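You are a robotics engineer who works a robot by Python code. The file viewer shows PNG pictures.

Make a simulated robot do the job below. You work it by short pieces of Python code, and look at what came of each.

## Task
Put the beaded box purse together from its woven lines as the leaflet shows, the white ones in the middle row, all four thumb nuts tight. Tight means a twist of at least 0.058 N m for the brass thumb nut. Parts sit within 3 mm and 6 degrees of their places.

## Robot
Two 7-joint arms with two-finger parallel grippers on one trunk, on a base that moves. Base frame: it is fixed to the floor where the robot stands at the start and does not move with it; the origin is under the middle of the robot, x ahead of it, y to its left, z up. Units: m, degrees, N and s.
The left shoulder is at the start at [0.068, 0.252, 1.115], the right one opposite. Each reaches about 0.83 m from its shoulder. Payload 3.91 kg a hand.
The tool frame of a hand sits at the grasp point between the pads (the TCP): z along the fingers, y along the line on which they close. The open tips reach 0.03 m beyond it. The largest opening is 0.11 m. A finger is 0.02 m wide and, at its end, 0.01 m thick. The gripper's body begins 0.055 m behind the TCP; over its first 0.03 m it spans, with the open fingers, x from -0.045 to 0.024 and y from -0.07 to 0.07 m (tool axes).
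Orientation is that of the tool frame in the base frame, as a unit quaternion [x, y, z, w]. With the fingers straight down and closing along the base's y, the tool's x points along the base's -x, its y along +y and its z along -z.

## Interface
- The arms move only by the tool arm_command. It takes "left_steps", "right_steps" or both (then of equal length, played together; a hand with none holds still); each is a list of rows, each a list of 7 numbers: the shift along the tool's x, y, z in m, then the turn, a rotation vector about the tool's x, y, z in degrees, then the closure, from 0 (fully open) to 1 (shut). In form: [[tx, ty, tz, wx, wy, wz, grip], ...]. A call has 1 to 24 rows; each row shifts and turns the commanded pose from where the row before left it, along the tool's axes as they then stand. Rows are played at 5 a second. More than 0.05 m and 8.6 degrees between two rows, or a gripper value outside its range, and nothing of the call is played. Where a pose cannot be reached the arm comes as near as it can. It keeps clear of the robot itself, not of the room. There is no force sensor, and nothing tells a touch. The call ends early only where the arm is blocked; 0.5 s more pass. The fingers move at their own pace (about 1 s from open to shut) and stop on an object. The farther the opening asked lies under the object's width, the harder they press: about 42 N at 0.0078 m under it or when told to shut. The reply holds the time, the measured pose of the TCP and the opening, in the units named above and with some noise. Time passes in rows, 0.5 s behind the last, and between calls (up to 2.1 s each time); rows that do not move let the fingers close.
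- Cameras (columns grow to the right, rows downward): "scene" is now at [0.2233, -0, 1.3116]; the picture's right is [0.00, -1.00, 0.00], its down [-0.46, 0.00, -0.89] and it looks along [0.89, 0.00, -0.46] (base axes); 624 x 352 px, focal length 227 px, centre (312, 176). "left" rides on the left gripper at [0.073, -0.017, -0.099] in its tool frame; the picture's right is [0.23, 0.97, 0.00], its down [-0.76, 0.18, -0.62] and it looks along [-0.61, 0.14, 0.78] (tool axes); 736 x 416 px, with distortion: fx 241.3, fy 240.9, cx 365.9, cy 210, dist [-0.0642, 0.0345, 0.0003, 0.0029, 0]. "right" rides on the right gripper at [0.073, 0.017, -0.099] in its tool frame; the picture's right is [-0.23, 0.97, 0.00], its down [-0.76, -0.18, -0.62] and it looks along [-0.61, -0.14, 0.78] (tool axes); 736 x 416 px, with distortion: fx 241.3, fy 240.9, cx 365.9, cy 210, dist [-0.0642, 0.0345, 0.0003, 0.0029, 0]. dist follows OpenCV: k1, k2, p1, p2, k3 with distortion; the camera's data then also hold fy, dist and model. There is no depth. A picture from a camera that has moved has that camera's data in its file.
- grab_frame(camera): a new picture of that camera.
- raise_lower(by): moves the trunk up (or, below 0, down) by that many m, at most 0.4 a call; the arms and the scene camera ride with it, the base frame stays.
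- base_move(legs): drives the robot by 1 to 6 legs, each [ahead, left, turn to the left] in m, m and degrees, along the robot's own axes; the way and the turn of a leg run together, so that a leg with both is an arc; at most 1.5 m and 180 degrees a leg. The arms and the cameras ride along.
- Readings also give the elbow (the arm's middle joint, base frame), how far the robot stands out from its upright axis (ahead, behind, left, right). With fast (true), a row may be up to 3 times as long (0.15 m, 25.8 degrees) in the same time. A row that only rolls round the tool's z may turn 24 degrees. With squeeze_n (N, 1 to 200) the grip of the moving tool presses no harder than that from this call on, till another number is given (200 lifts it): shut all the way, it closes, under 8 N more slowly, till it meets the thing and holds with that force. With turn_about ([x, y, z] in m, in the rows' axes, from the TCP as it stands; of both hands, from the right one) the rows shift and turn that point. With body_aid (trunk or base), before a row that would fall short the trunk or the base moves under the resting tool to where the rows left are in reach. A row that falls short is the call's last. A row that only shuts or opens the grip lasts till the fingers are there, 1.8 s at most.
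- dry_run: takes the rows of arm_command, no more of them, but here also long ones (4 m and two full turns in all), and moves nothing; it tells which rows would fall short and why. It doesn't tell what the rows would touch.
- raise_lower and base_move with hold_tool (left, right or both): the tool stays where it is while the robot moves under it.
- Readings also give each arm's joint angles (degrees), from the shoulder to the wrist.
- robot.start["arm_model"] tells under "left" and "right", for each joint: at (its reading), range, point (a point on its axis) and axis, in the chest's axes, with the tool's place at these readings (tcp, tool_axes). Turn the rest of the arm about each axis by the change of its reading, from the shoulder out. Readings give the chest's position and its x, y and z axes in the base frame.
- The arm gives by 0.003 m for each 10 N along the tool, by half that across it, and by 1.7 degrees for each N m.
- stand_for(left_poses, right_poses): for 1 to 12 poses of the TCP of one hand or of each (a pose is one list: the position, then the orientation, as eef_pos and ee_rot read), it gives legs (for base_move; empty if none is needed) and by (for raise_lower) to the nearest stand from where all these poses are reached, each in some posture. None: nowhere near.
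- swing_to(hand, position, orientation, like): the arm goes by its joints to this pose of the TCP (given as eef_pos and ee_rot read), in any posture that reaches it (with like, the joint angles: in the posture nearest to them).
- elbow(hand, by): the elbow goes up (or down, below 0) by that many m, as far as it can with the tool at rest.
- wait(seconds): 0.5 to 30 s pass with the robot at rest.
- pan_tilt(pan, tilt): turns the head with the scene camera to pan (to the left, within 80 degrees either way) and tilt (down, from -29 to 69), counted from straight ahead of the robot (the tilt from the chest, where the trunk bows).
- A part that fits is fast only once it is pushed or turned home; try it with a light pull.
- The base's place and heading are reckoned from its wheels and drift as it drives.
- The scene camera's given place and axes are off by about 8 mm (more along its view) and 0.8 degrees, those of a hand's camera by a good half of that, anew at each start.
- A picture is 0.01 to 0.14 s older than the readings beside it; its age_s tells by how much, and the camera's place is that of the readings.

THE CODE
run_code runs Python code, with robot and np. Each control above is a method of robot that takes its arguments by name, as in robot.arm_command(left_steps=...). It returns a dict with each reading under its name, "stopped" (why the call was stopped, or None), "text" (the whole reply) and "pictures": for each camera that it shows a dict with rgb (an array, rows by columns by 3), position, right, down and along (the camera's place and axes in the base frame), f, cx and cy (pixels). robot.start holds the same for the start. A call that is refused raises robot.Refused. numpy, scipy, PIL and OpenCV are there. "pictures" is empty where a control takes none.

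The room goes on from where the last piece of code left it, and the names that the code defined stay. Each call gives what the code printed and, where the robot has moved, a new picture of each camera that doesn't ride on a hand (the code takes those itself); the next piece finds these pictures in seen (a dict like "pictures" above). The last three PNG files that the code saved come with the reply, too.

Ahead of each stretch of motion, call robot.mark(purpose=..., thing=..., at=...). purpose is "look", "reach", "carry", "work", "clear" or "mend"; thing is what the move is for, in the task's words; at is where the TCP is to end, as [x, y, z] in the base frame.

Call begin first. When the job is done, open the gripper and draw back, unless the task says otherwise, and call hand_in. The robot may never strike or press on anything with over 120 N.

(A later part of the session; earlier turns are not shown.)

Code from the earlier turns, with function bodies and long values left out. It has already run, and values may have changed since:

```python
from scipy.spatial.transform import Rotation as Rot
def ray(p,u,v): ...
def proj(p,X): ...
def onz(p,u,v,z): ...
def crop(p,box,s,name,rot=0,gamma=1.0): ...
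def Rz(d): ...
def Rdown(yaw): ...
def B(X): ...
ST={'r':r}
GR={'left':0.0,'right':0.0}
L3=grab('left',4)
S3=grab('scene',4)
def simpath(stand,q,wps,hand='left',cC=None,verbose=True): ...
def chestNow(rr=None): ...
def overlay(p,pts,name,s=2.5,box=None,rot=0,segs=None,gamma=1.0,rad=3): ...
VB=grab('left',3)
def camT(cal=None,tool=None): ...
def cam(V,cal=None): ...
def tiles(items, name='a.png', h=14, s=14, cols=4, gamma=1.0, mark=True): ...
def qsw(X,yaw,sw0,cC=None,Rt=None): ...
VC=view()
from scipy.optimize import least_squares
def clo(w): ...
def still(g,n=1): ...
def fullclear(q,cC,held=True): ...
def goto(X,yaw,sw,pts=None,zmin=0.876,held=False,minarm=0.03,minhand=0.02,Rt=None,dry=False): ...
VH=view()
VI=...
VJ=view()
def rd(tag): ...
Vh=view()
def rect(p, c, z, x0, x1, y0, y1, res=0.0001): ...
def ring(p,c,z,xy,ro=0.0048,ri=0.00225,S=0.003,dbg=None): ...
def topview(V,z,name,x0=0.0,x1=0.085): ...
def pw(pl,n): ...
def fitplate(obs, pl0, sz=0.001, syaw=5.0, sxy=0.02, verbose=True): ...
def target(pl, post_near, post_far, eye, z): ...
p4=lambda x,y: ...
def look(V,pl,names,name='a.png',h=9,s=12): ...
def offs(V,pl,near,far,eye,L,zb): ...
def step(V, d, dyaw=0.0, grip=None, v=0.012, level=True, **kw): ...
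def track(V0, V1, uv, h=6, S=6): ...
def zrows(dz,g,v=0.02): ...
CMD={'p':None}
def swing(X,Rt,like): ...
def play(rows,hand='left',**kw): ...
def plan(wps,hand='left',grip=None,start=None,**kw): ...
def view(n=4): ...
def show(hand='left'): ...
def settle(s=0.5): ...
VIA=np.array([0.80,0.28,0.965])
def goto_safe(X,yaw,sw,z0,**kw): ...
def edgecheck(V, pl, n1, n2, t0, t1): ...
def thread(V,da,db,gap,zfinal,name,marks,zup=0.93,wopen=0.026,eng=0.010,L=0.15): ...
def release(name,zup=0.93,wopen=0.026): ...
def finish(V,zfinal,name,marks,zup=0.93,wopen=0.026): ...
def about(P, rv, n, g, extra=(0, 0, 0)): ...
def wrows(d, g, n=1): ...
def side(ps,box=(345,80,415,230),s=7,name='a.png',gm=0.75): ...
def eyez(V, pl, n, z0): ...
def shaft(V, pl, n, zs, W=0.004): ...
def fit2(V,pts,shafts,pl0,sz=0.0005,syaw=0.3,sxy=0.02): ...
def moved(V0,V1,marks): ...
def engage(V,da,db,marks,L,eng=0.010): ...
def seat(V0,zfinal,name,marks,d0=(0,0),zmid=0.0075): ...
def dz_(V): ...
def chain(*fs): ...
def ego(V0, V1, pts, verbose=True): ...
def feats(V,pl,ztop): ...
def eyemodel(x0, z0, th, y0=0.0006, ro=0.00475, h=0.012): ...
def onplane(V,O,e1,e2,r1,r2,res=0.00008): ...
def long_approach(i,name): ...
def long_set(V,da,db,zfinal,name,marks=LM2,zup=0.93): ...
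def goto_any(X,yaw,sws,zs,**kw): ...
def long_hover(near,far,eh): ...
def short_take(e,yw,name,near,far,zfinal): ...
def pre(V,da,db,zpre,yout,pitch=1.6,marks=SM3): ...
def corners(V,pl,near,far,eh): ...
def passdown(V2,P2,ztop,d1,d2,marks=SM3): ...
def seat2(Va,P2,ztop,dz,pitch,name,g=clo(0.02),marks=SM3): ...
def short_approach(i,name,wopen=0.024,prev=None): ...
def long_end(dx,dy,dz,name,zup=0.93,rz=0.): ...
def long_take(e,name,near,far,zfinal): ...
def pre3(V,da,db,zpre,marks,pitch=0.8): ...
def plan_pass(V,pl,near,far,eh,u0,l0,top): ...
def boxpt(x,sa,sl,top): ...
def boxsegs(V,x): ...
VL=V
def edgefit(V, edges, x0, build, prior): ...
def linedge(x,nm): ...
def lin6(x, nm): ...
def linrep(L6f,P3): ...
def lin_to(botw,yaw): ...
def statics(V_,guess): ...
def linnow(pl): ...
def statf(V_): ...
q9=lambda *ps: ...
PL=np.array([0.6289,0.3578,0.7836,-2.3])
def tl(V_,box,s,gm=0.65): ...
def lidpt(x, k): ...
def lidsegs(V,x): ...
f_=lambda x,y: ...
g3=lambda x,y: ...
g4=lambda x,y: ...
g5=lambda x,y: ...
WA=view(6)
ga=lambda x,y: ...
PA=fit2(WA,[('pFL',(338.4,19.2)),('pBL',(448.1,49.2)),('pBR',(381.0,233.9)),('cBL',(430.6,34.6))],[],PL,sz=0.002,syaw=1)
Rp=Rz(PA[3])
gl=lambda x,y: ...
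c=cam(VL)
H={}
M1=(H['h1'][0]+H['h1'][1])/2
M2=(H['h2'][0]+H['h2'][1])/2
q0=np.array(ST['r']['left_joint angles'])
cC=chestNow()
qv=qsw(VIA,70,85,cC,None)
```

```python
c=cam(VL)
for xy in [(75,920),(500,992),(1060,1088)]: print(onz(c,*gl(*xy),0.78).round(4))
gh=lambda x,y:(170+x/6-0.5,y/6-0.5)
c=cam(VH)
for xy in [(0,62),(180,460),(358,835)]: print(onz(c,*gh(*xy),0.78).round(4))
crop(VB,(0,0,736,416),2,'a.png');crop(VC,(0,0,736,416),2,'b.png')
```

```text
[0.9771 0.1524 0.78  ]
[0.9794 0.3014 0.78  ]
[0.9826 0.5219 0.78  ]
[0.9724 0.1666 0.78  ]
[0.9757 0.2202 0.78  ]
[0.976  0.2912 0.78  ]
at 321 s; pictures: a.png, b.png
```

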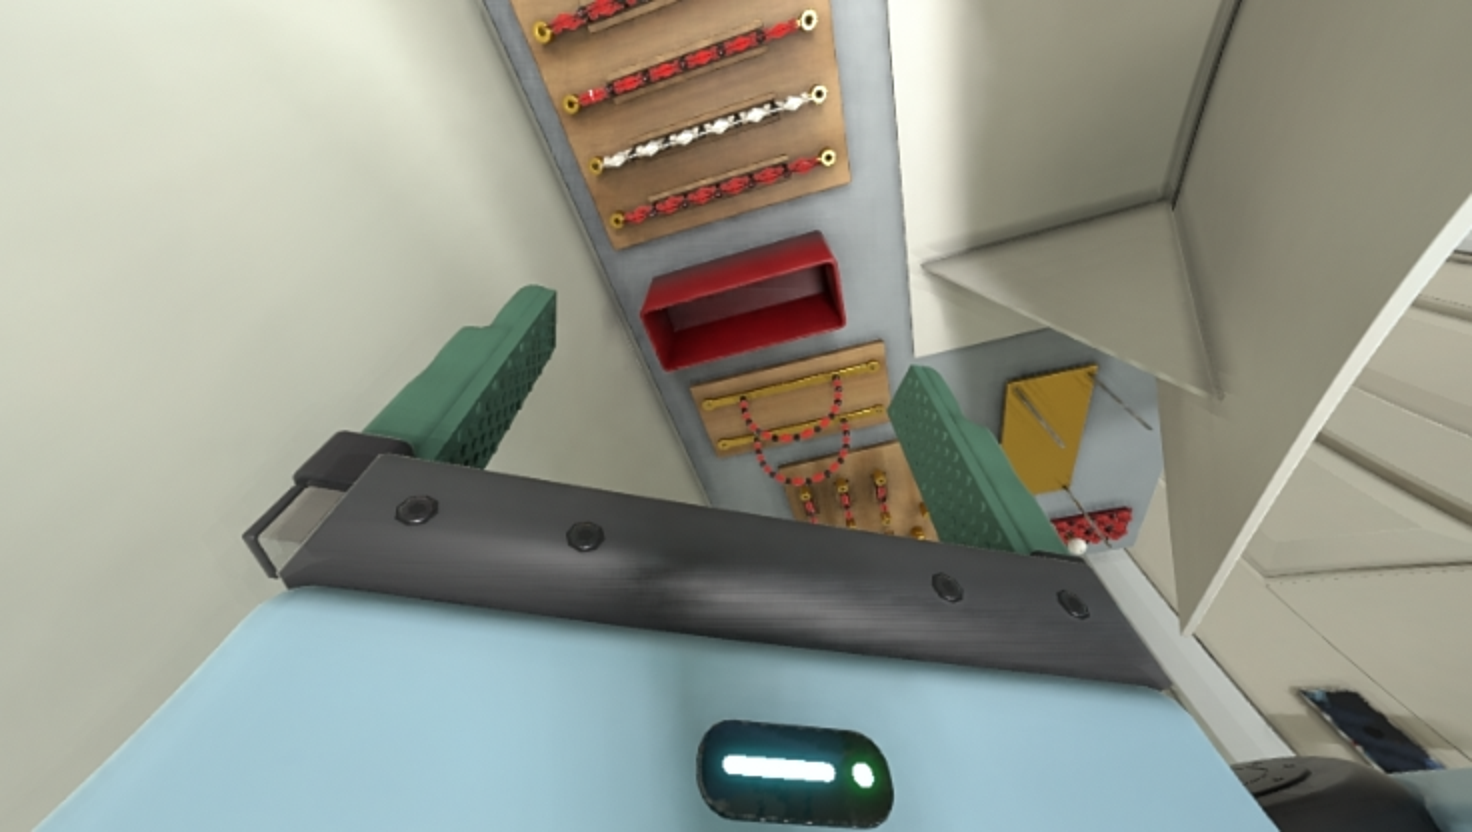

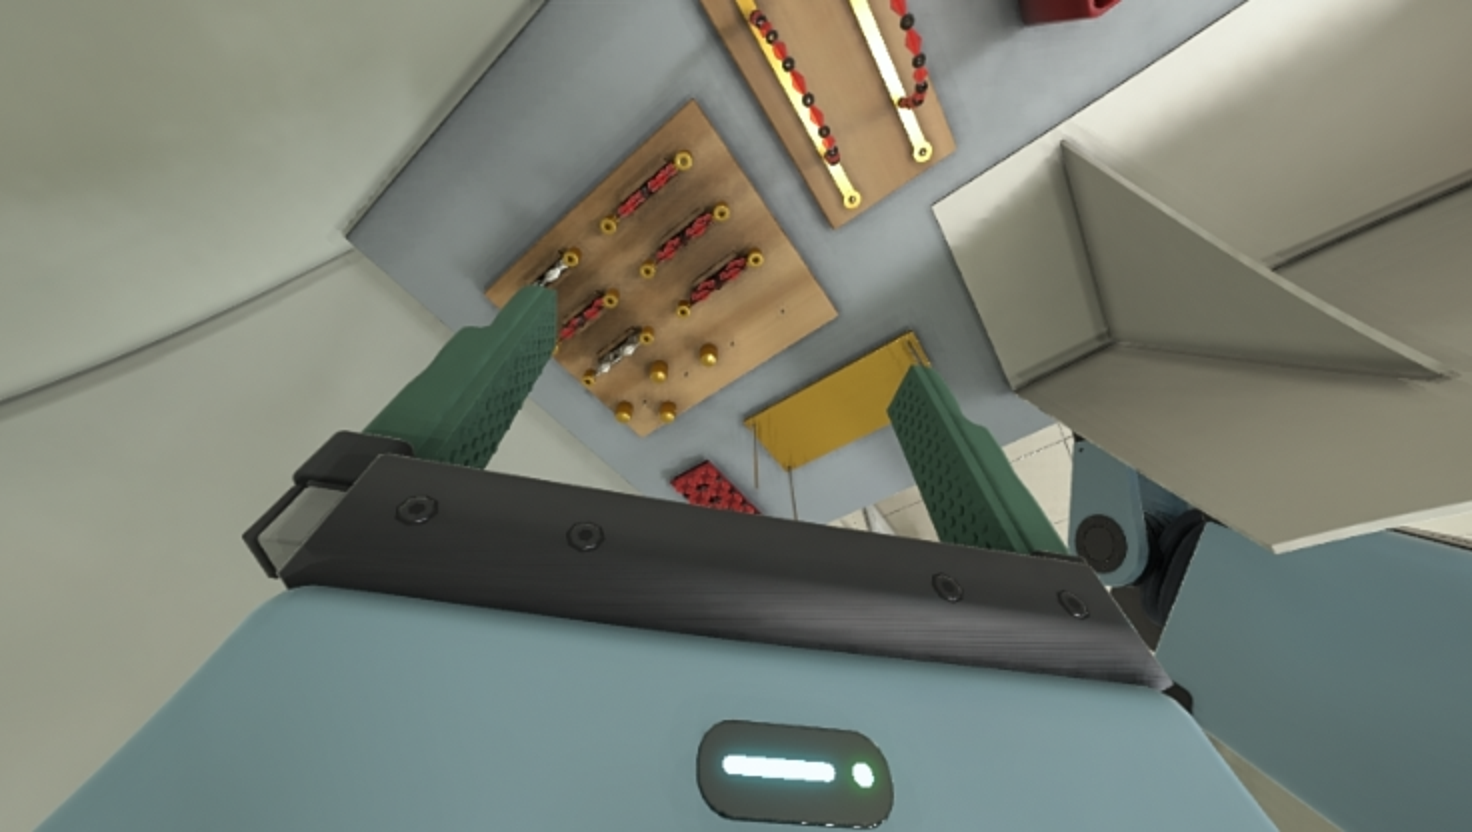

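```python
print({k:(np.round(v,3) if k!='rgb' and not isinstance(v,(tuple,str,dict)) else None) for k,v in S3.items()})
print({k:(np.round(v,3) if k in('position','right','down','along') else None) for k,v in L3.items()})
def boxsegs(Pc,camp,hx,hy,z0,z1):
    o=np.array(camp['position']);r,d,a=[np.array(camp[k]) for k in ('right','down','along')]
    C=lambda i,j,z:o+r*hx*i+d*hy*j+a*z
    E=[]
    for z in (z0,z1): E+=[[C(-1,-1,z),C(1,-1,z),C(1,1,z),C(-1,1,z),C(-1,-1,z)]]
    E+=[[C(i,j,z0),C(i,j,z1)] for i in (-1,1) for j in (-1,1)]
    return [proj(Pc,np.array(e)) for e in E]
overlay(S3,[proj(S3,L3['position'])[0]],'a.png',s=10,box=(100,90,190,170),segs=boxsegs(S3,L3,0.021,0.021,0,-0.023),gamma=0.6)
```

```text
{'position': array([ 0.289, -0.136,  1.312]), 'right': array([-0.465, -0.885,  0.   ]), 'down': array([-0.404,  0.212, -0.89 ]), 'along': array([ 0.788, -0.414, -0.456]), 'f': np.float64(226.8), 'cx': np.float64(312.0), 'cy': np.float64(176.0), 'age_s': np.float64(0.03), 'rgb': None}
{'position': array([ 0.691, -0.072,  1.21 ]), 'right': array([0.242, 0.97 , 0.003]), 'down': array([ 0.763, -0.192,  0.617]), 'along': array([ 0.599, -0.147, -0.787]), 'f': None, 'cx': None, 'cy': None, 'fy': None, 'dist': None, 'model': None, 'age_s': None, 'rgb': None, 'tool': None}
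at 321 s; pictures: a.png
```

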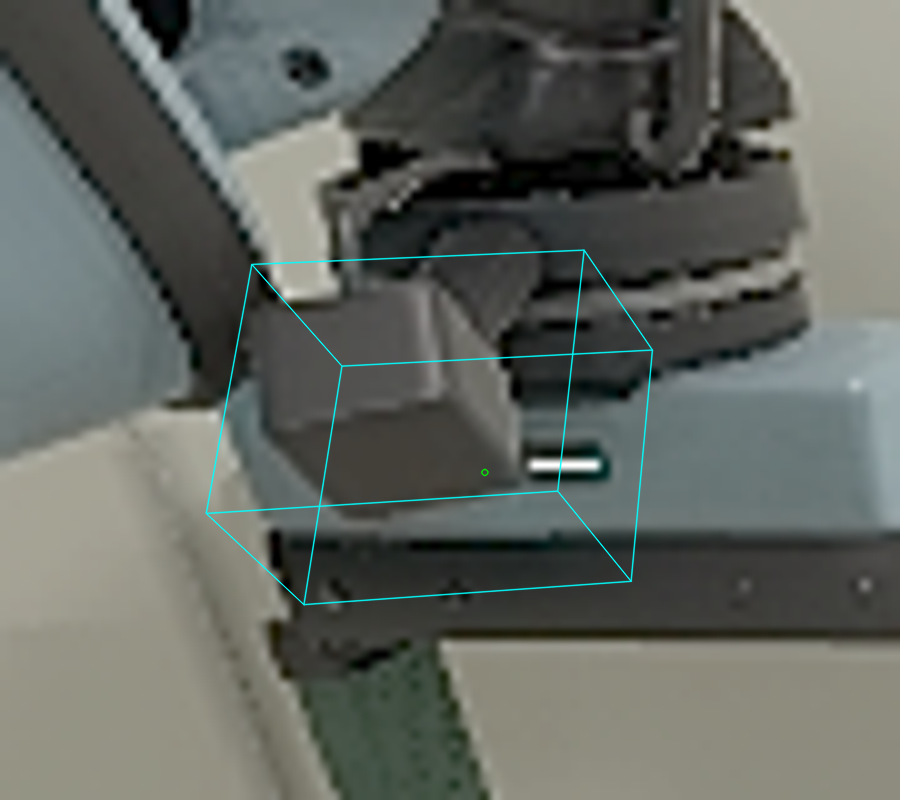

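```python
HY=178.4
def handle_approach(M,name,wps0=()):
    robot.mark(purpose="reach",thing=name,at=list(B([M[0],M[1],0.852])))
    wps=list(wps0)+[([M[0]-0.012,M[1]+0.008,0.915],Rdown(HY+5)),([M[0]-0.001,M[1],0.902],Rdown(HY))]
    rows=plan(wps,grip=clo(0.028),v=0.034,w=8.2,blend=0.02)+still(clo(0.028),2)
    d=robot.dry_run(left_steps=rows)
    if 'every row is in reach' not in d['text']: print(d['text']);raise RuntimeError('reach')
    play(rows,squeeze_n=200);show();return view(6)
HA=handle_approach(M1,"first handle, by the top of its arch",[([0.73,0.315,0.93],Rdown(228))])
c=cam(HA)
overlay(HA,[proj(c,e)[0] for e in H['h1']+H['h2']]+[proj(c,M1+[0,0,0.071])[0]],'a.png',box=(220,0,580,280),s=4)
```

```text
t 324.3 cmd [0.8581 0.2156 0.902 ] 178.40 | read-cmd mm [-0.9 -0.9  0.3] deg [ 0.06  0.25 -0.  ] w 0.0278 q [4, 139, -67, 98, 15, 37, -36] clear 0.092 0.010
at 324 s; pictures: scene, a.png
```

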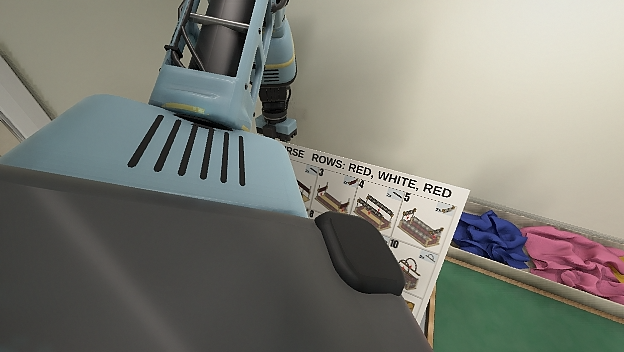

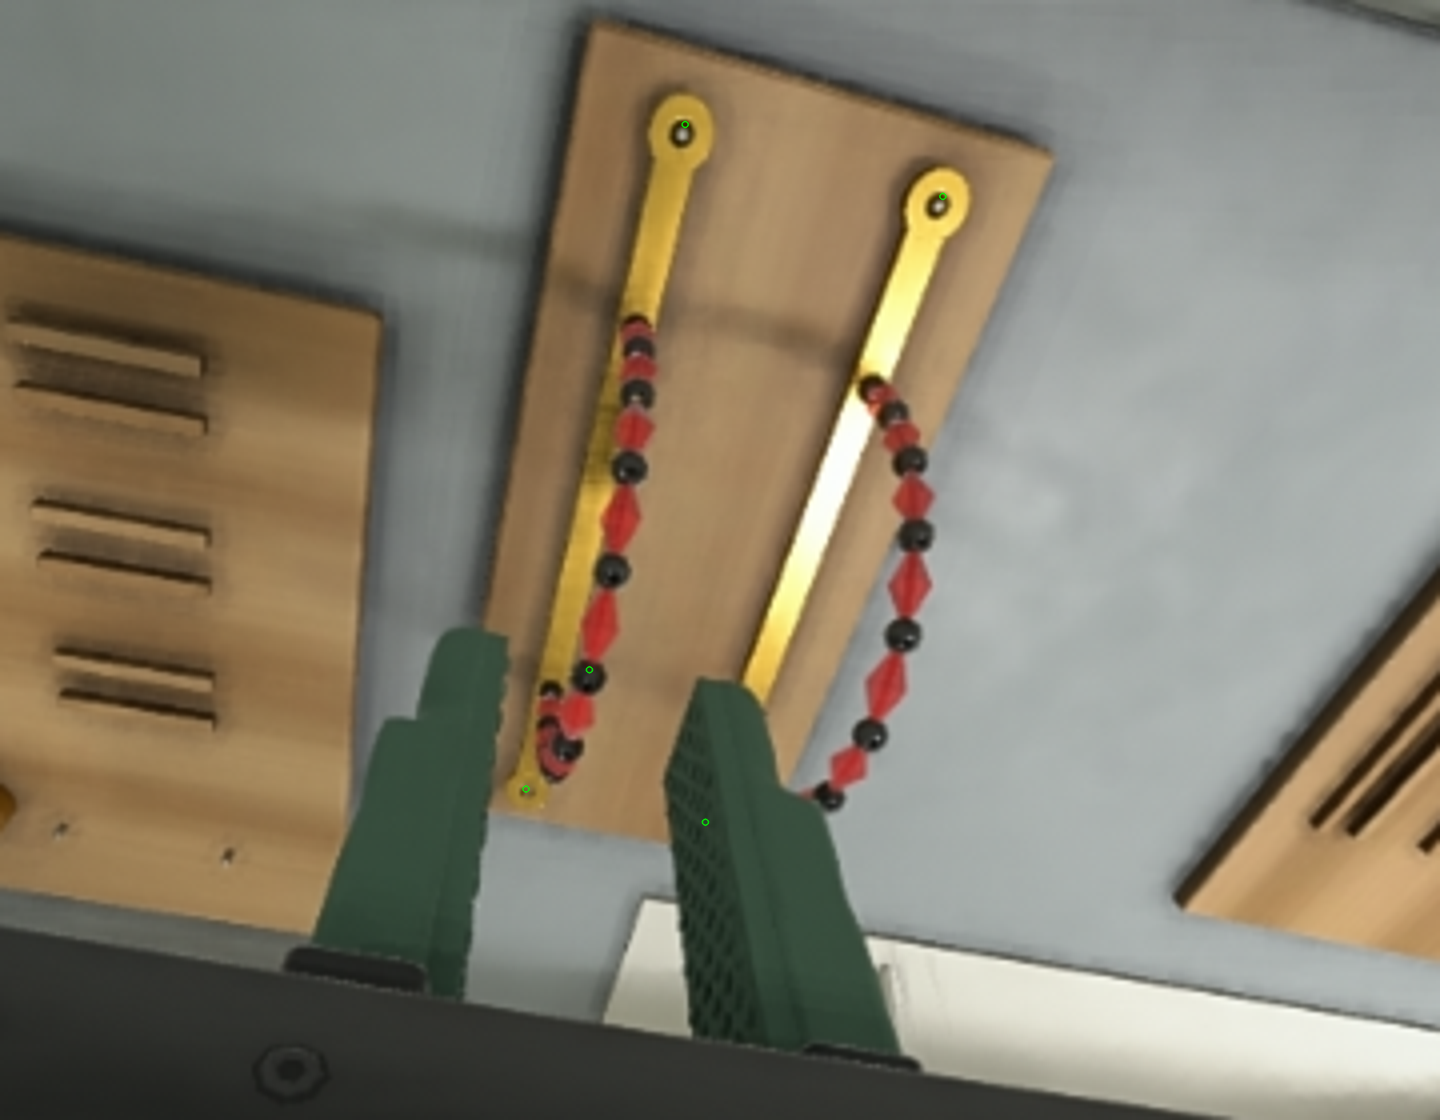

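```python
gh=lambda x,y:(220+x/4-0.5,y/4-0.5)
BS=np.array([42.1,41.6,38.0,30.0,17.2,0,-17.2,-30.0,-38.0,-41.6,-42.1])*1e-3;BZ=np.array([3.6,20.7,38.1,54.2,66.5,71.0,66.5,54.2,38.1,20.7,3.6])*1e-3
def hpt(x,k,up=1):
    # handle pose x: bar centre (top face), rotation vector in degrees; k: bead index, or 'e+' / 'e-'
    p_={'e+':[0.075,0,0],'e-':[-0.075,0,0]}[k] if isinstance(k,str) else ([BS[k],0,up*BZ[k]] if np.isscalar(k) else [k[0],k[1],up*k[2]])
    return Rot.from_rotvec(x[3:6],degrees=True).as_matrix()@np.array(p_,float)+x[:3]
def hfit(c,obs,x0,prior,up=1):
    f=lambda x:np.r_[np.concatenate([(proj(c,hpt(x,k,up))[0]-uv)/0.35 for k,uv in obs]),(x-x0)/prior]
    s=least_squares(f,x0,x_scale=prior,loss='soft_l1',f_scale=2)
    print('handle',(s.x*[1e3,1e3,1e3,1,1,1]).round(2),'sd',(np.sqrt(np.diag(np.linalg.inv(s.jac.T@s.jac)))*[1e3,1e3,1e3,1,1,1]).round(2),[(proj(c,hpt(s.x,k,up))[0]-uv).round(1).tolist() for k,uv in obs]);return s.x
obs=[('e+',gh(682,134)),('e-',gh(527,791)),(1,gh(638,347)),(2,gh(637,394)),(3,gh(629,468)),(4,gh(612,571)),(5,gh(589,677)),(6,gh(567,749))]
xh=hfit(cam(HA),obs,np.r_[M1,0,0,-1.6],np.array([.01,.01,.003,0.5,0.5,3]))
print(hpt(xh,5))
obs2=[('e+',gh(938,206)),(0,gh(871,388)),(1,gh(892,412)),(2,gh(910,460)),(3,gh(915,535)),(4,gh(903,635)),(5,gh(869,735)),(6,gh(829,797))]
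xh2=hfit(cam(HA),obs2,np.r_[M2,0,0,-1.6],np.array([.01,.01,.003,0.5,0.5,3]))
```

```text
handle [857.97 215.62 788.95   0.08  -0.24  -1.33] sd [0.19 0.2  0.48 0.2  0.17 0.16] [[-0.3, -0.2], [-0.0, 0.1], [0.2, 0.8], [0.2, -0.2], [0.1, -0.0], [0.0, -0.1], [-0.2, 0.1], [-0.0, -0.2]]
[0.8577 0.2155 0.8599]
handle [856.86 165.8  788.67   0.23  -0.34  -1.41] sd [0.19 0.5  0.75 0.35 0.29 0.4 ] [[-0.4, -0.3], [0.4, 0.3], [0.2, 0.4], [-0.1, -0.1], [0.1, 0.0], [0.1, -0.1], [0.1, -0.2], [-0.4, 0.1]]
at 324 s; pictures: none, as the robot has not moved
```

```python
Xg=np.array([0.8579,0.2156,0.852])
play(plan([(Xg,Rdown(178.67))],v=0.018)+still(GR['left']));show();HB=view(6)
c=cam(HB);ct=camT()
overlay(HB,[proj(c,hpt(xh,k))[0] for k in ['e+','e-']+list(range(11))],'a.png',box=(280,0,500,290),s=4)
e=ring(HB,ct,0.063,(0.075,0.0),ro=0.0065,ri=0.00225,S=0.003);print(e*1e3)
```

```text
t 325.4 cmd [0.8579 0.2156 0.852 ] 178.67 | read-cmd mm [-0.6 -0.8 -0.3] deg [-0.05  0.22 -0.27] w 0.0278 q [0, 133, -63, 96, 15, 32, -35] clear 0.065 0.011
[75.1621 -0.2159  5.8681  2.0865]
at 325 s; pictures: scene, a.png
```

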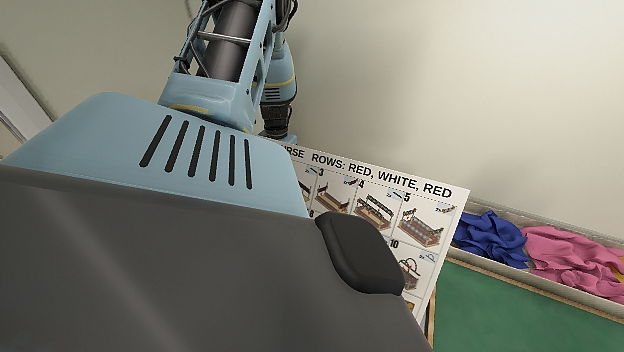

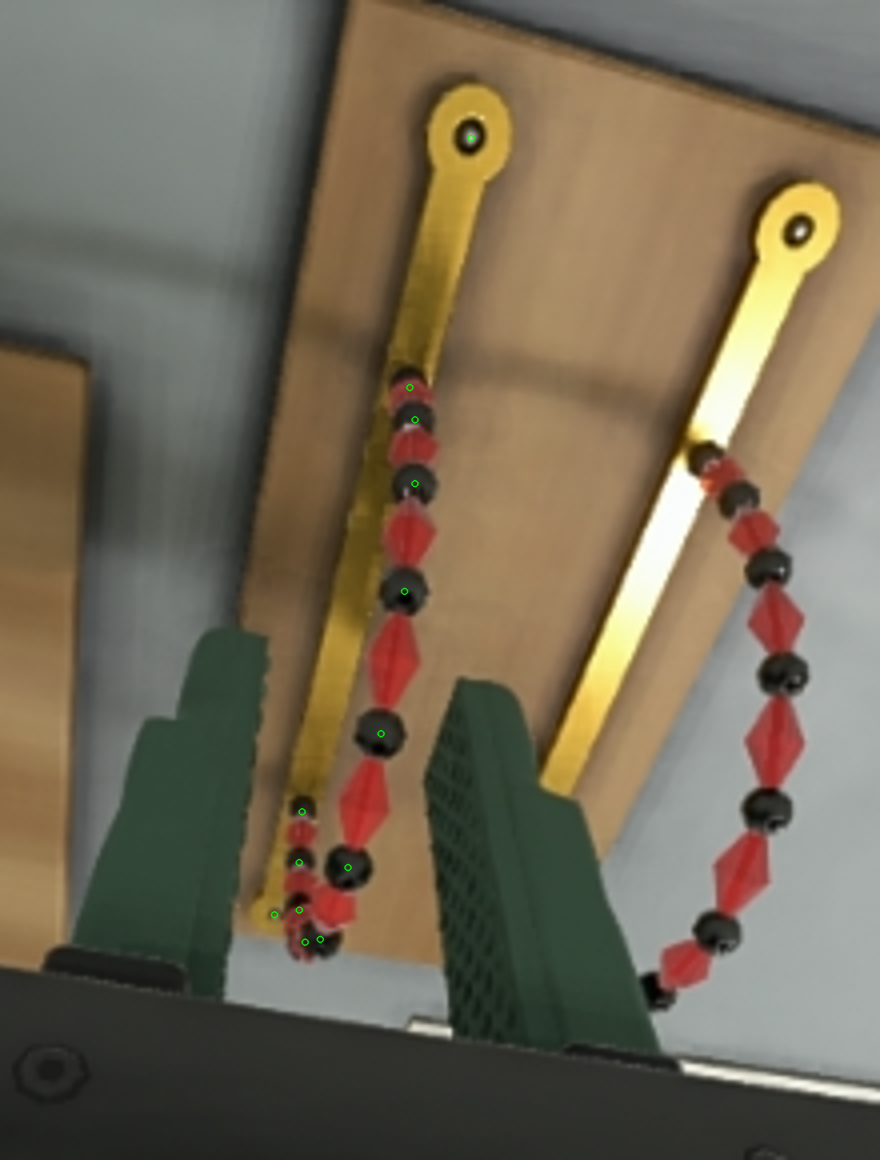

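```python
play([[0,0,0,0,0,0,1.0]],squeeze_n=25);show();HC=view(6)
e=ring(HC,ct,0.063,(0.075,0.0),ro=0.0059,ri=0.0021,S=0.003);print(e*1e3)
side([HB,HC],box=(300,0,440,290),s=4,name='a.png',gm=0.9)
```

```text
t 326.9 cmd [0.8579 0.2156 0.852 ] 178.67 | read-cmd mm [-0.5 -0.9 -0.3] deg [-0.05  0.22 -0.27] w 0.005 q [0, 133, -63, 96, 15, 32, -35] clear 0.065 0.011
[75.006  -0.2108  5.8471  2.0828]
at 327 s; pictures: scene, a.png
```

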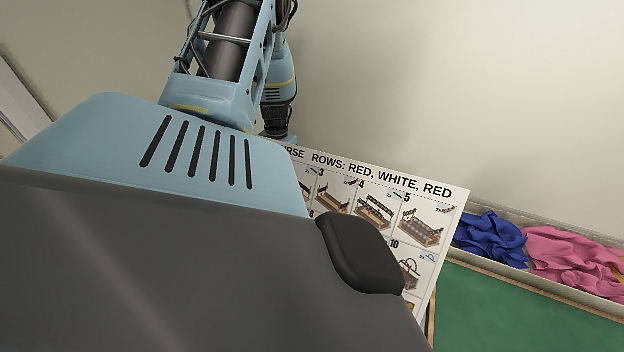

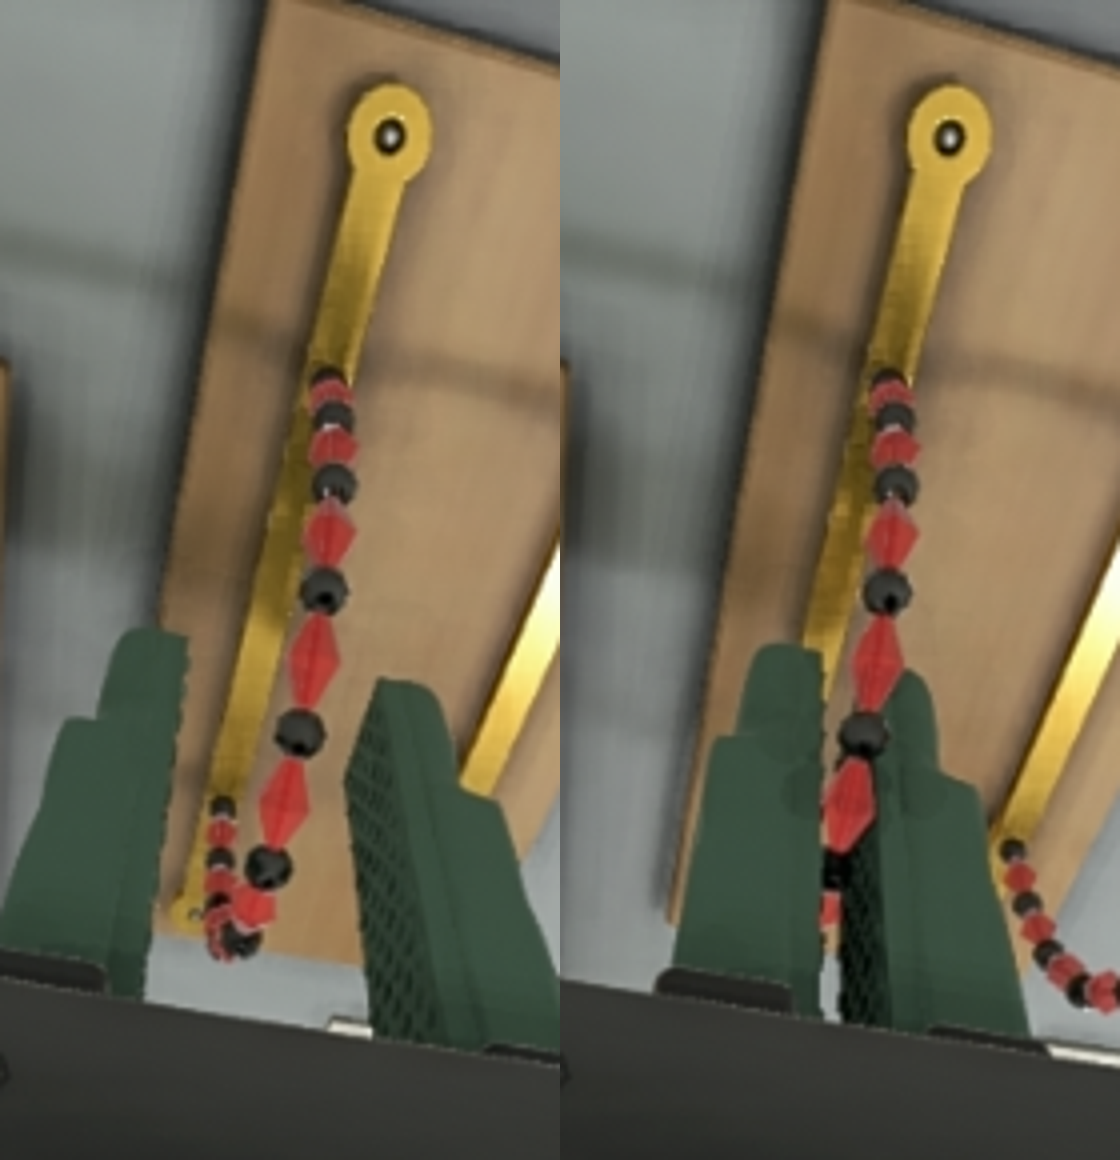

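```python
def handle_carry(eh,name,near,far,pl,ztr=0.953):
    c=CMD['p'][0].copy();Rc=CMD['p'][1]
    Xt,yw=target(pl,near,far,eh[:2],0.9375)
    robot.mark(purpose="carry",thing=name+", onto its two posts",at=list(B([Xt[0],Xt[1],0.9195])))
    wps=[(c+[0,0,0.022],Rc),(c+[-0.012,0.014,0.062],Rc),([0.80,0.285,0.942],Rdown(198)),([0.745,0.335,0.95],Rdown(238)),([0.695,0.356,ztr],Rdown(yw)),([Xt[0]+0.004,Xt[1],ztr],Rdown(yw))]
    rows=plan(wps+[(Xt+[0,0,0.008],Rdown(yw))],v=0.026,w=7.5,blend=0.012)+[[0,0,0.005,0,0,0,1.0],[0,0,0.003,0,0,0,1.0]]+still(1.0,2)
    print(len(rows))
    d=robot.dry_run(left_steps=rows[:24])
    if 'every row is in reach' not in d['text']: print(d['text']);raise RuntimeError('reach')
    play(rows);show();V=view(6);return V
HD=handle_carry(e,"first handle",'FL','FR',PA)
crop(HD,(260,0,560,290),4,'a.png')
```

```text
24
t 331.8 cmd [0.5964 0.359  0.9375] -92.79 | read-cmd mm [-1.2  0.3  0.1] deg [ 0.06  0.1  -0.21] w 0.005 q [14, 141, -118, 123, 52, 40, -21] clear 0.146 0.110
at 332 s; pictures: scene, a.png
```

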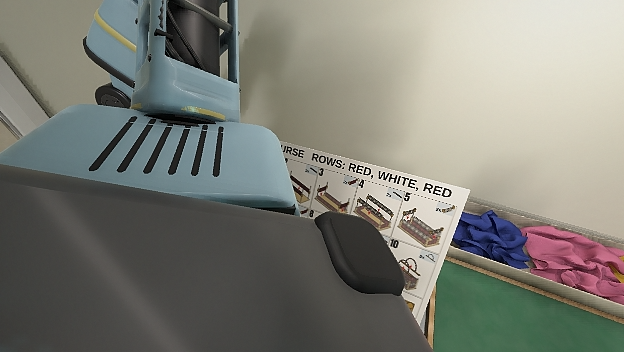

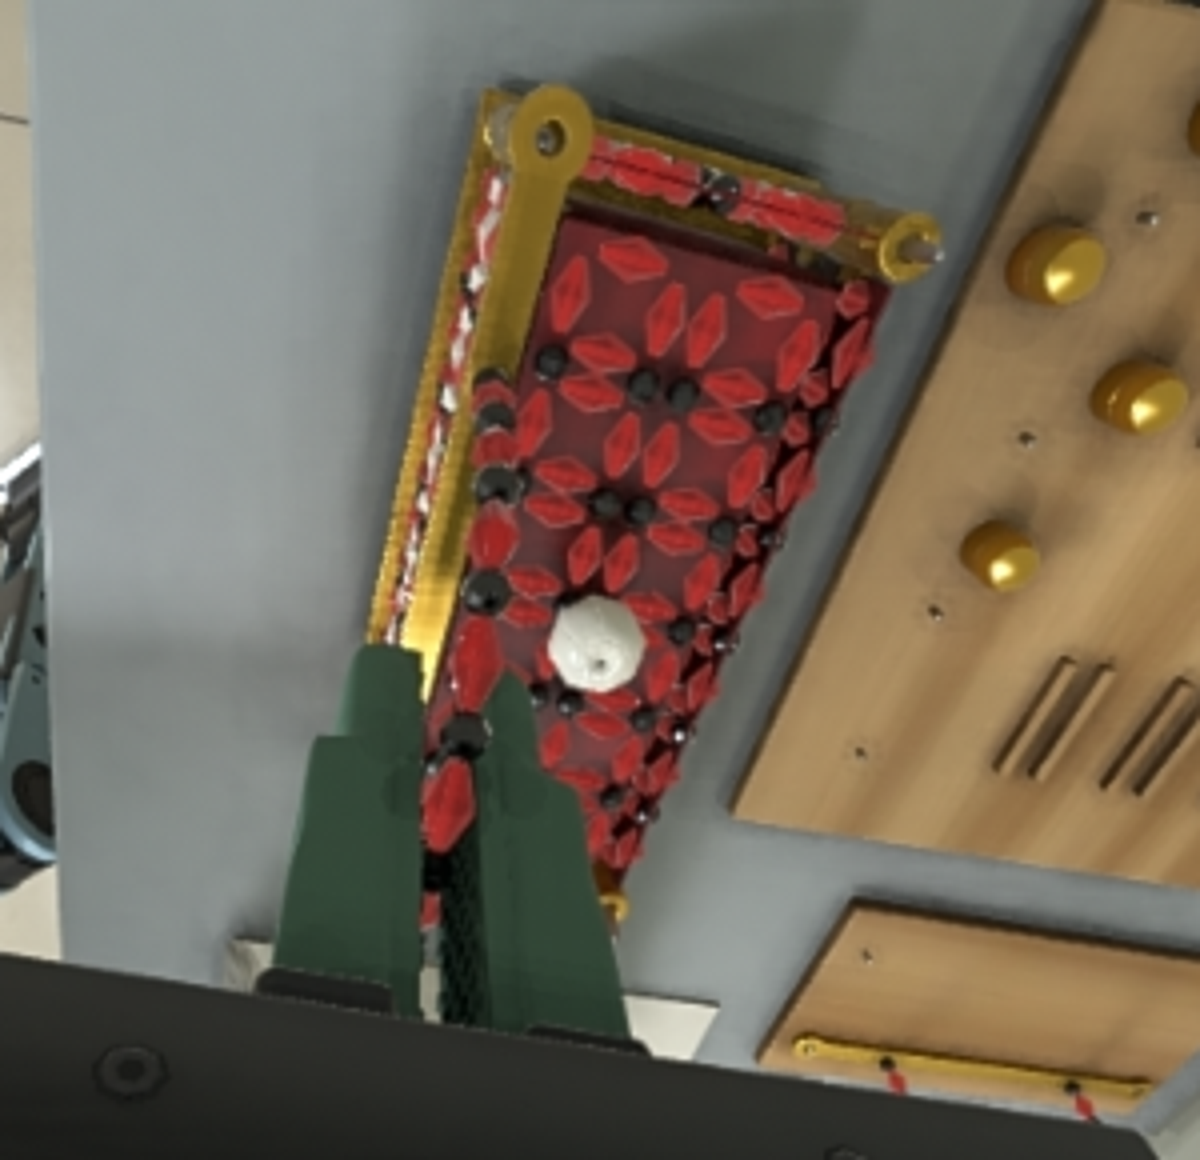

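```python
gd=lambda x,y:(260+x/4-0.5,y/4-0.5)
tiles([(HD,gd(545,138),'pFL'),(HD,gd(937,256),'pBL'),(HD,gd(613,915),'BR'),(HD,gd(486,90),'cFL'),(HD,gd(820,182),'cBL'),(HC,gd(545,138),'before'),(HD,gd(425,630),'bar'),(HC,gd(425,630),'bar before')],'a.png',h=13,s=14,cols=4,gamma=0.8)
print(ring(HD,ct,0.063,(0.075,0.0),ro=0.0059,ri=0.0021,S=0.002)*1e3)
```

```text
[74.9773 -0.0241  5.9734  2.0935]
at 332 s; pictures: a.png
```

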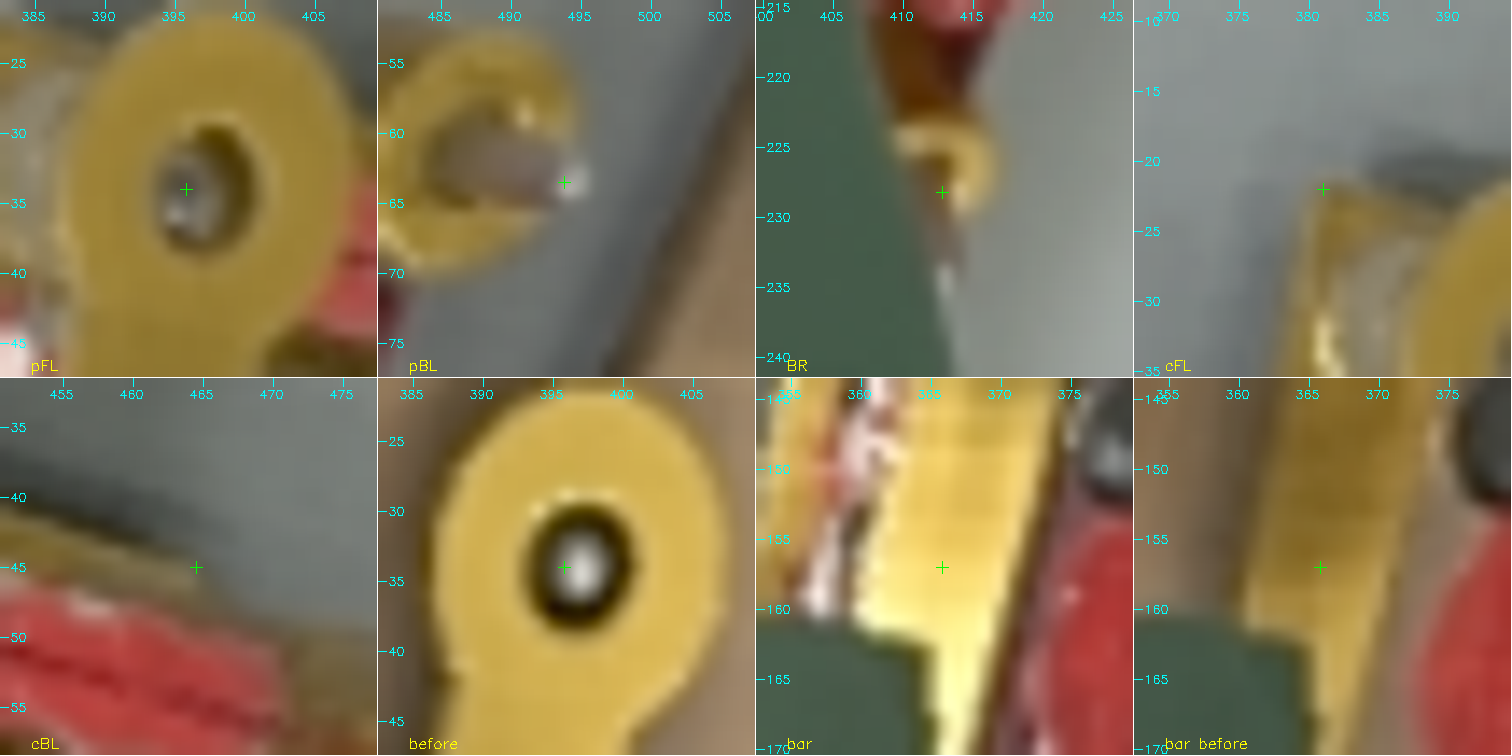

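```python
PD=fit2(HD,[('pFL',(395.8,35.0)),('pBL',(494.2,63.6)),('pBR',(413.0,234.8)),('cFL',(380.9,21.4)),('cBL',(465.3,45.2))],[],PA,sz=0.002,syaw=0.5)
# handle in the tool frame from the picture before closing (far eye seen there)
gb=lambda x,y:(280+x/4-0.5,y/4-0.5)
xb=hfit(ct,[('e+',gb(469,136)),('e-',gb(273,914)),(2,gb(414,484)),(3,gb(404,591)),(4,gb(380,733)),(5,gb(347,867)),(10,gb(302,810)),(9,gb(299,861))],np.array([0,0,0.063,0,0,0]),np.array([.003,.003,.003,1,1,1]),up=-1)
print(hpt(xb,'e+',-1)*1e3,hpt(xb,'e-',-1)*1e3)
da,db=offs(HD,PD,'FL','FR',(0.0750,-0.0001,0.0),0.150,0.0655)
print(edgecheck(HD,PD,'cFL','cFR',0.12,0.55))
```

```text
plate [ 0.6285  0.3567  0.7832 -2.7218] sd [0.34 0.23 0.74 0.19] {'pFL': [-0.1, 0.3], 'pBL': [0.1, 0.2], 'pBR': [0.0, -0.2], 'cFL': [-0.2, -0.7], 'cBL': [0.3, 0.2]}
handle [ 0.23 -0.28 63.16  0.22  0.39 -0.04] sd [0.15 0.14 0.27 0.16 0.12 0.11] [[0.1, 0.1], [0.2, -0.2], [-0.1, -0.3], [-0.1, -0.0], [0.0, 0.1], [0.1, 0.0], [-0.2, 0.1], [-0.1, 0.1]]
[75.2242 -0.3251 62.643 ] [-74.7722  -0.227   63.6688]
post - eye (tool mm): near [-0.69  0.17  5.27] far [-0.69  0.36  5.27] tilt [-0.  0.]
[-0.1  -0.08 -0.04  0.16  0.26]
at 332 s; pictures: none, as the robot has not moved
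```

```python
m=(da+db)/2
play([[float(m[0]),float(m[1]),0.0008,0,0,float(np.degrees((da[1]-db[1])/0.15)),1.0]]+zrows(m[2]+0.005-0.0008,1.0,0.0035)+still(1.0));show();HE=view(4)
print(ring(HE,ct,0.063,(0.075,0.0),ro=0.0059,ri=0.0021,S=0.002)*1e3)
hm=[(383.5,115),(381,141),(376,177),(383.5,127)]
moved(HD,HE,hm)
side([HD,HE],box=(330,0,470,260),s=4.5,name='a.png',gm=0.9)
```

```text
t 333.2 cmd [0.5966 0.3583 0.9272] -92.72 | read-cmd mm [-1.6 -2.1  0.7] deg [ 0.06  0.1  -0.28] w 0.005 q [15, 140, -117, 123, 53, 38, -21] clear 0.141 0.111
[74.9981  0.1004  5.9998  2.094 ]
marks moved [[0.38, 0.0], [0.12, 0.12], [0.38, 0.12], [0.0, 0.0]]
at 333 s; pictures: scene, a.png
```

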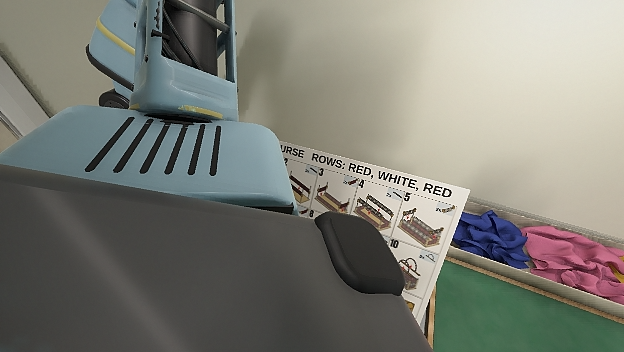

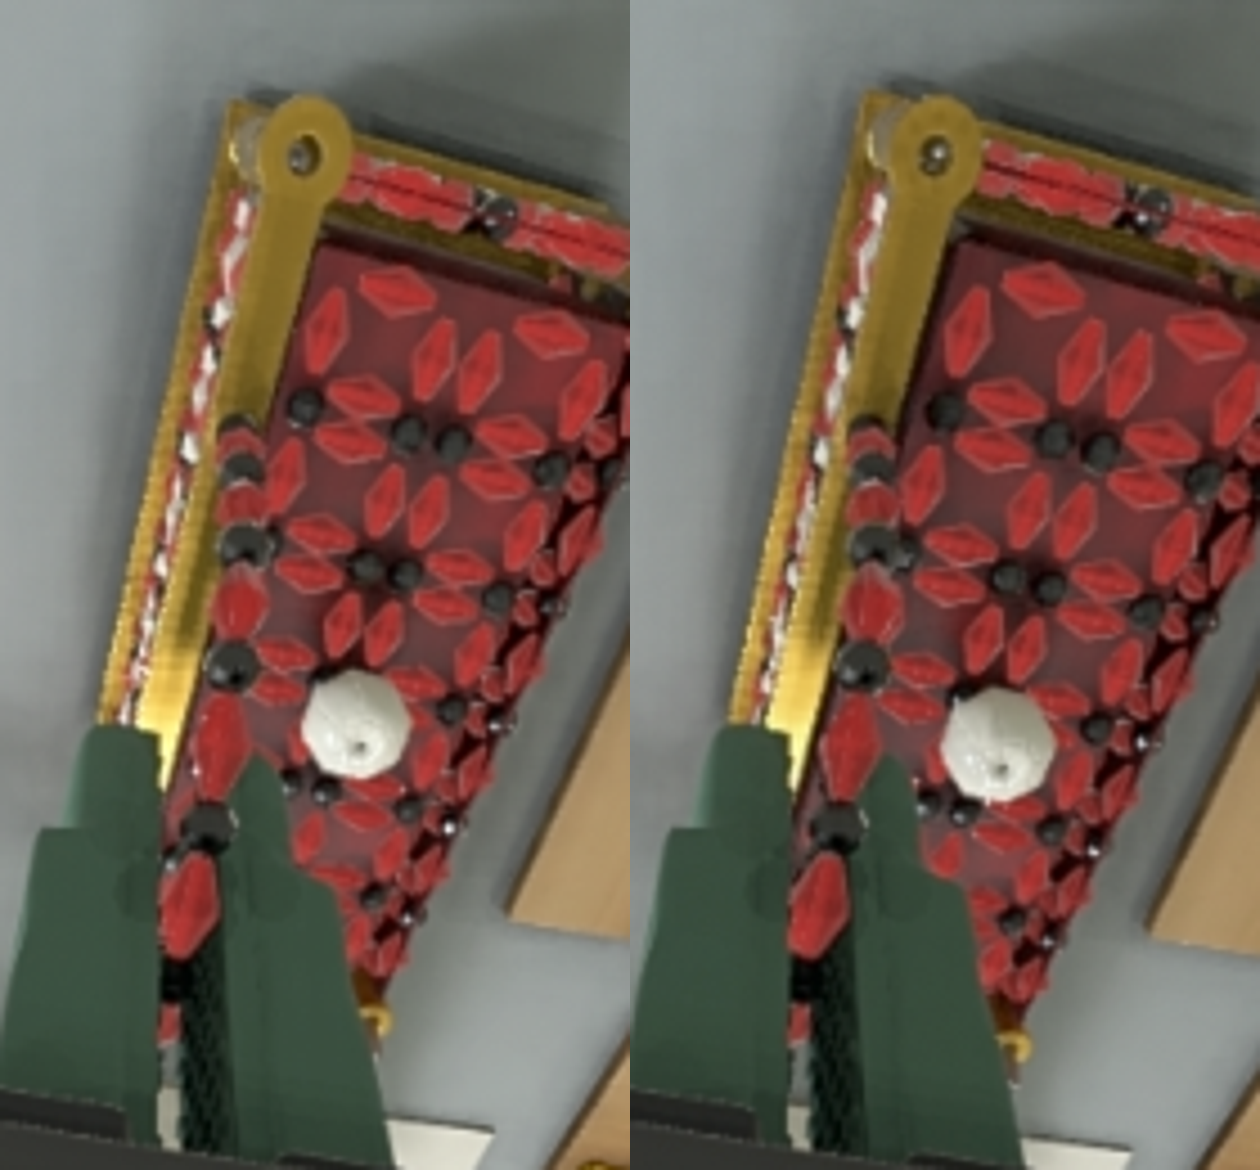

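```python
play(zrows(0.0088,1.0,0.003)+still(1.0));show();HF=view(4)
print(ring(HF,ct,0.063,(0.075,0.0),ro=0.0059,ri=0.0021,S=0.002)*1e3)
moved(HD,HF,hm)
pts=[(494.2,63.6,0.8667),(487,62,0.854),(439.5,48,0.852),(420,96,0.853),(430,98,0.853),(452,104,0.853),(411,126,0.853),(419.5,127.5,0.853),(440,132,0.853),(409,161,0.872),(546,54,0.79),(516,109,0.79),(493,152,0.79),(525,67,0.80)]
ego(HD,HF,pts)
side([HE,HF],box=(330,0,470,260),s=4.5,name='a.png',gm=0.9)
```

```text
t 334.3 cmd [0.5966 0.3583 0.9184] -92.72 | read-cmd mm [-2.  -1.2  4.2] deg [ 0.06  0.1  -0.28] w 0.005 q [16, 139, -117, 123, 54, 38, -22] clear 0.138 0.109
[74.5658  0.232   6.0648  2.141 ]
marks moved [[0.12, 0.12], [0.25, 0.25], [0.5, 0.12], [0.0, 0.25]]
hand - cmd change: mm [0.19 0.15 4.12] deg [ 0.09  0.06 -0.13] n 12 rms px 0.18
at 334 s; pictures: scene, a.png
```

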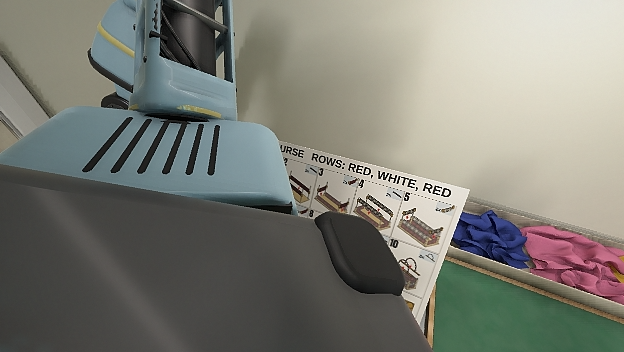

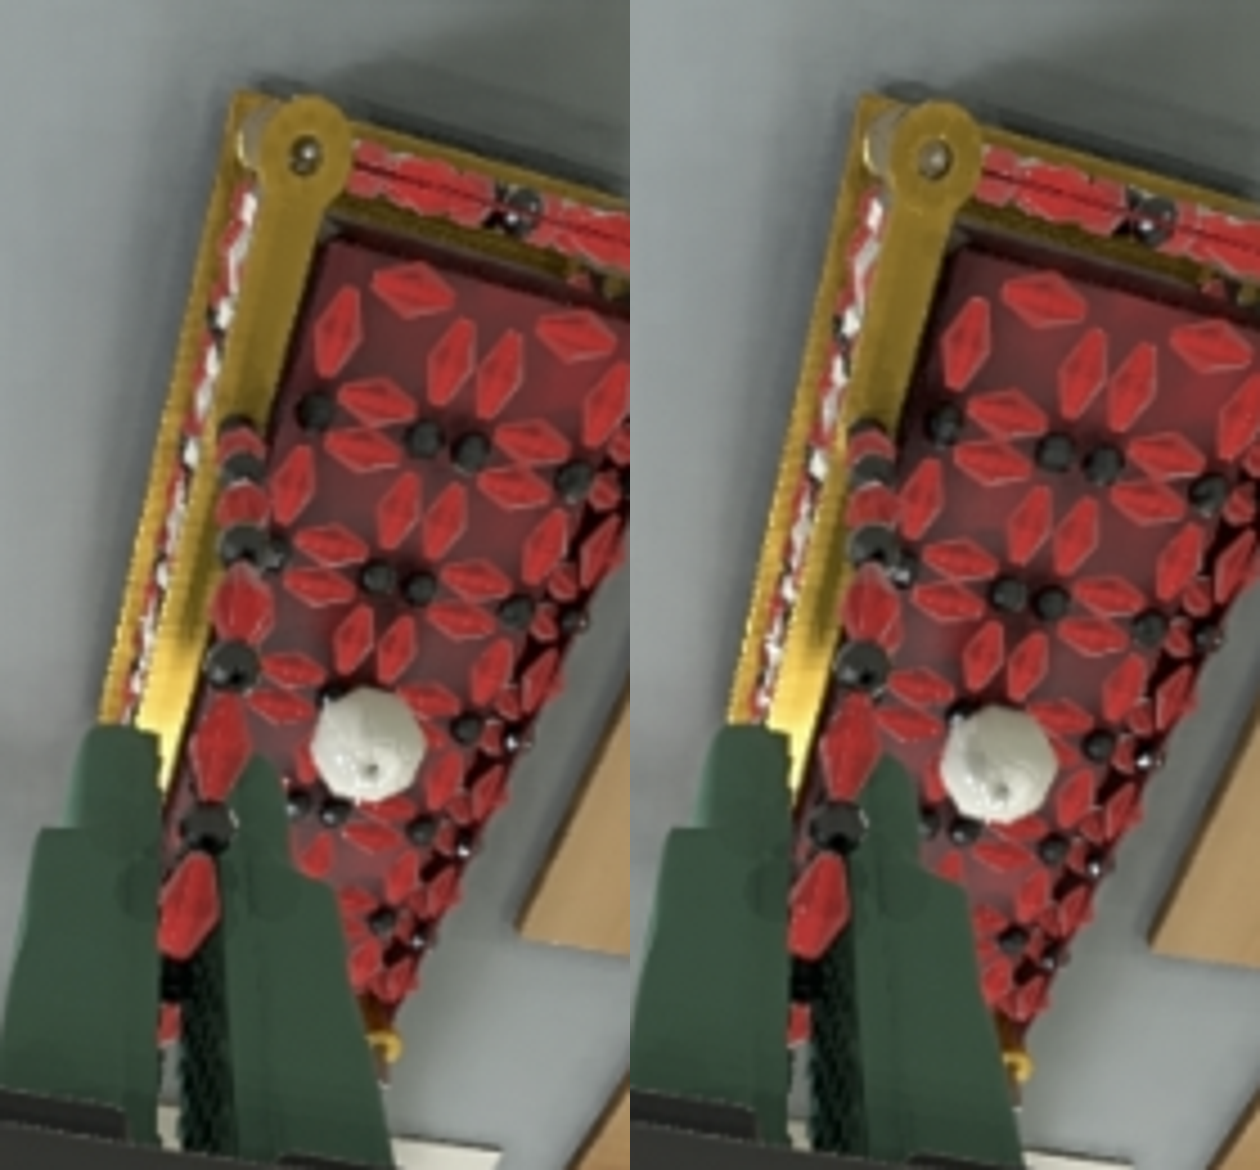

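```python
its=[]
for Vx,nm in ((VI,'VI'),(VL,'VL'),(Vh,'Vh'),(VJ,'VJ'),(HD,'HD')):
    for hh,xx in (('h2',xh2),('h1',xh)):
        uv=proj(cam(Vx),hpt(xx,'e-'))[0]
        if 14<uv[0]<722 and 14<uv[1]<400: its.append((Vx,uv,nm+hh))
tiles(its[:8],'a.png',h=16,s=12,cols=4,gamma=0.8,mark=False)
print([(i[2],i[1].round(1)) for i in its])
crop(VJ,(640,60,736,190),9,'b.png',gamma=0.8)
```

```text
[('VIh2', array([624.2,  82. ])), ('VIh1', array([686.7,  94.9])), ('VLh2', array([528.8,  46.4])), ('VLh1', array([588.4,  63.6])), ('Vhh2', array([556.5,  83. ])), ('Vhh1', array([603.9,  94.9])), ('HDh2', array([460.3, 260.9])), ('HDh1', array([475.1, 239.2]))]
at 334 s; pictures: a.png, b.png
```

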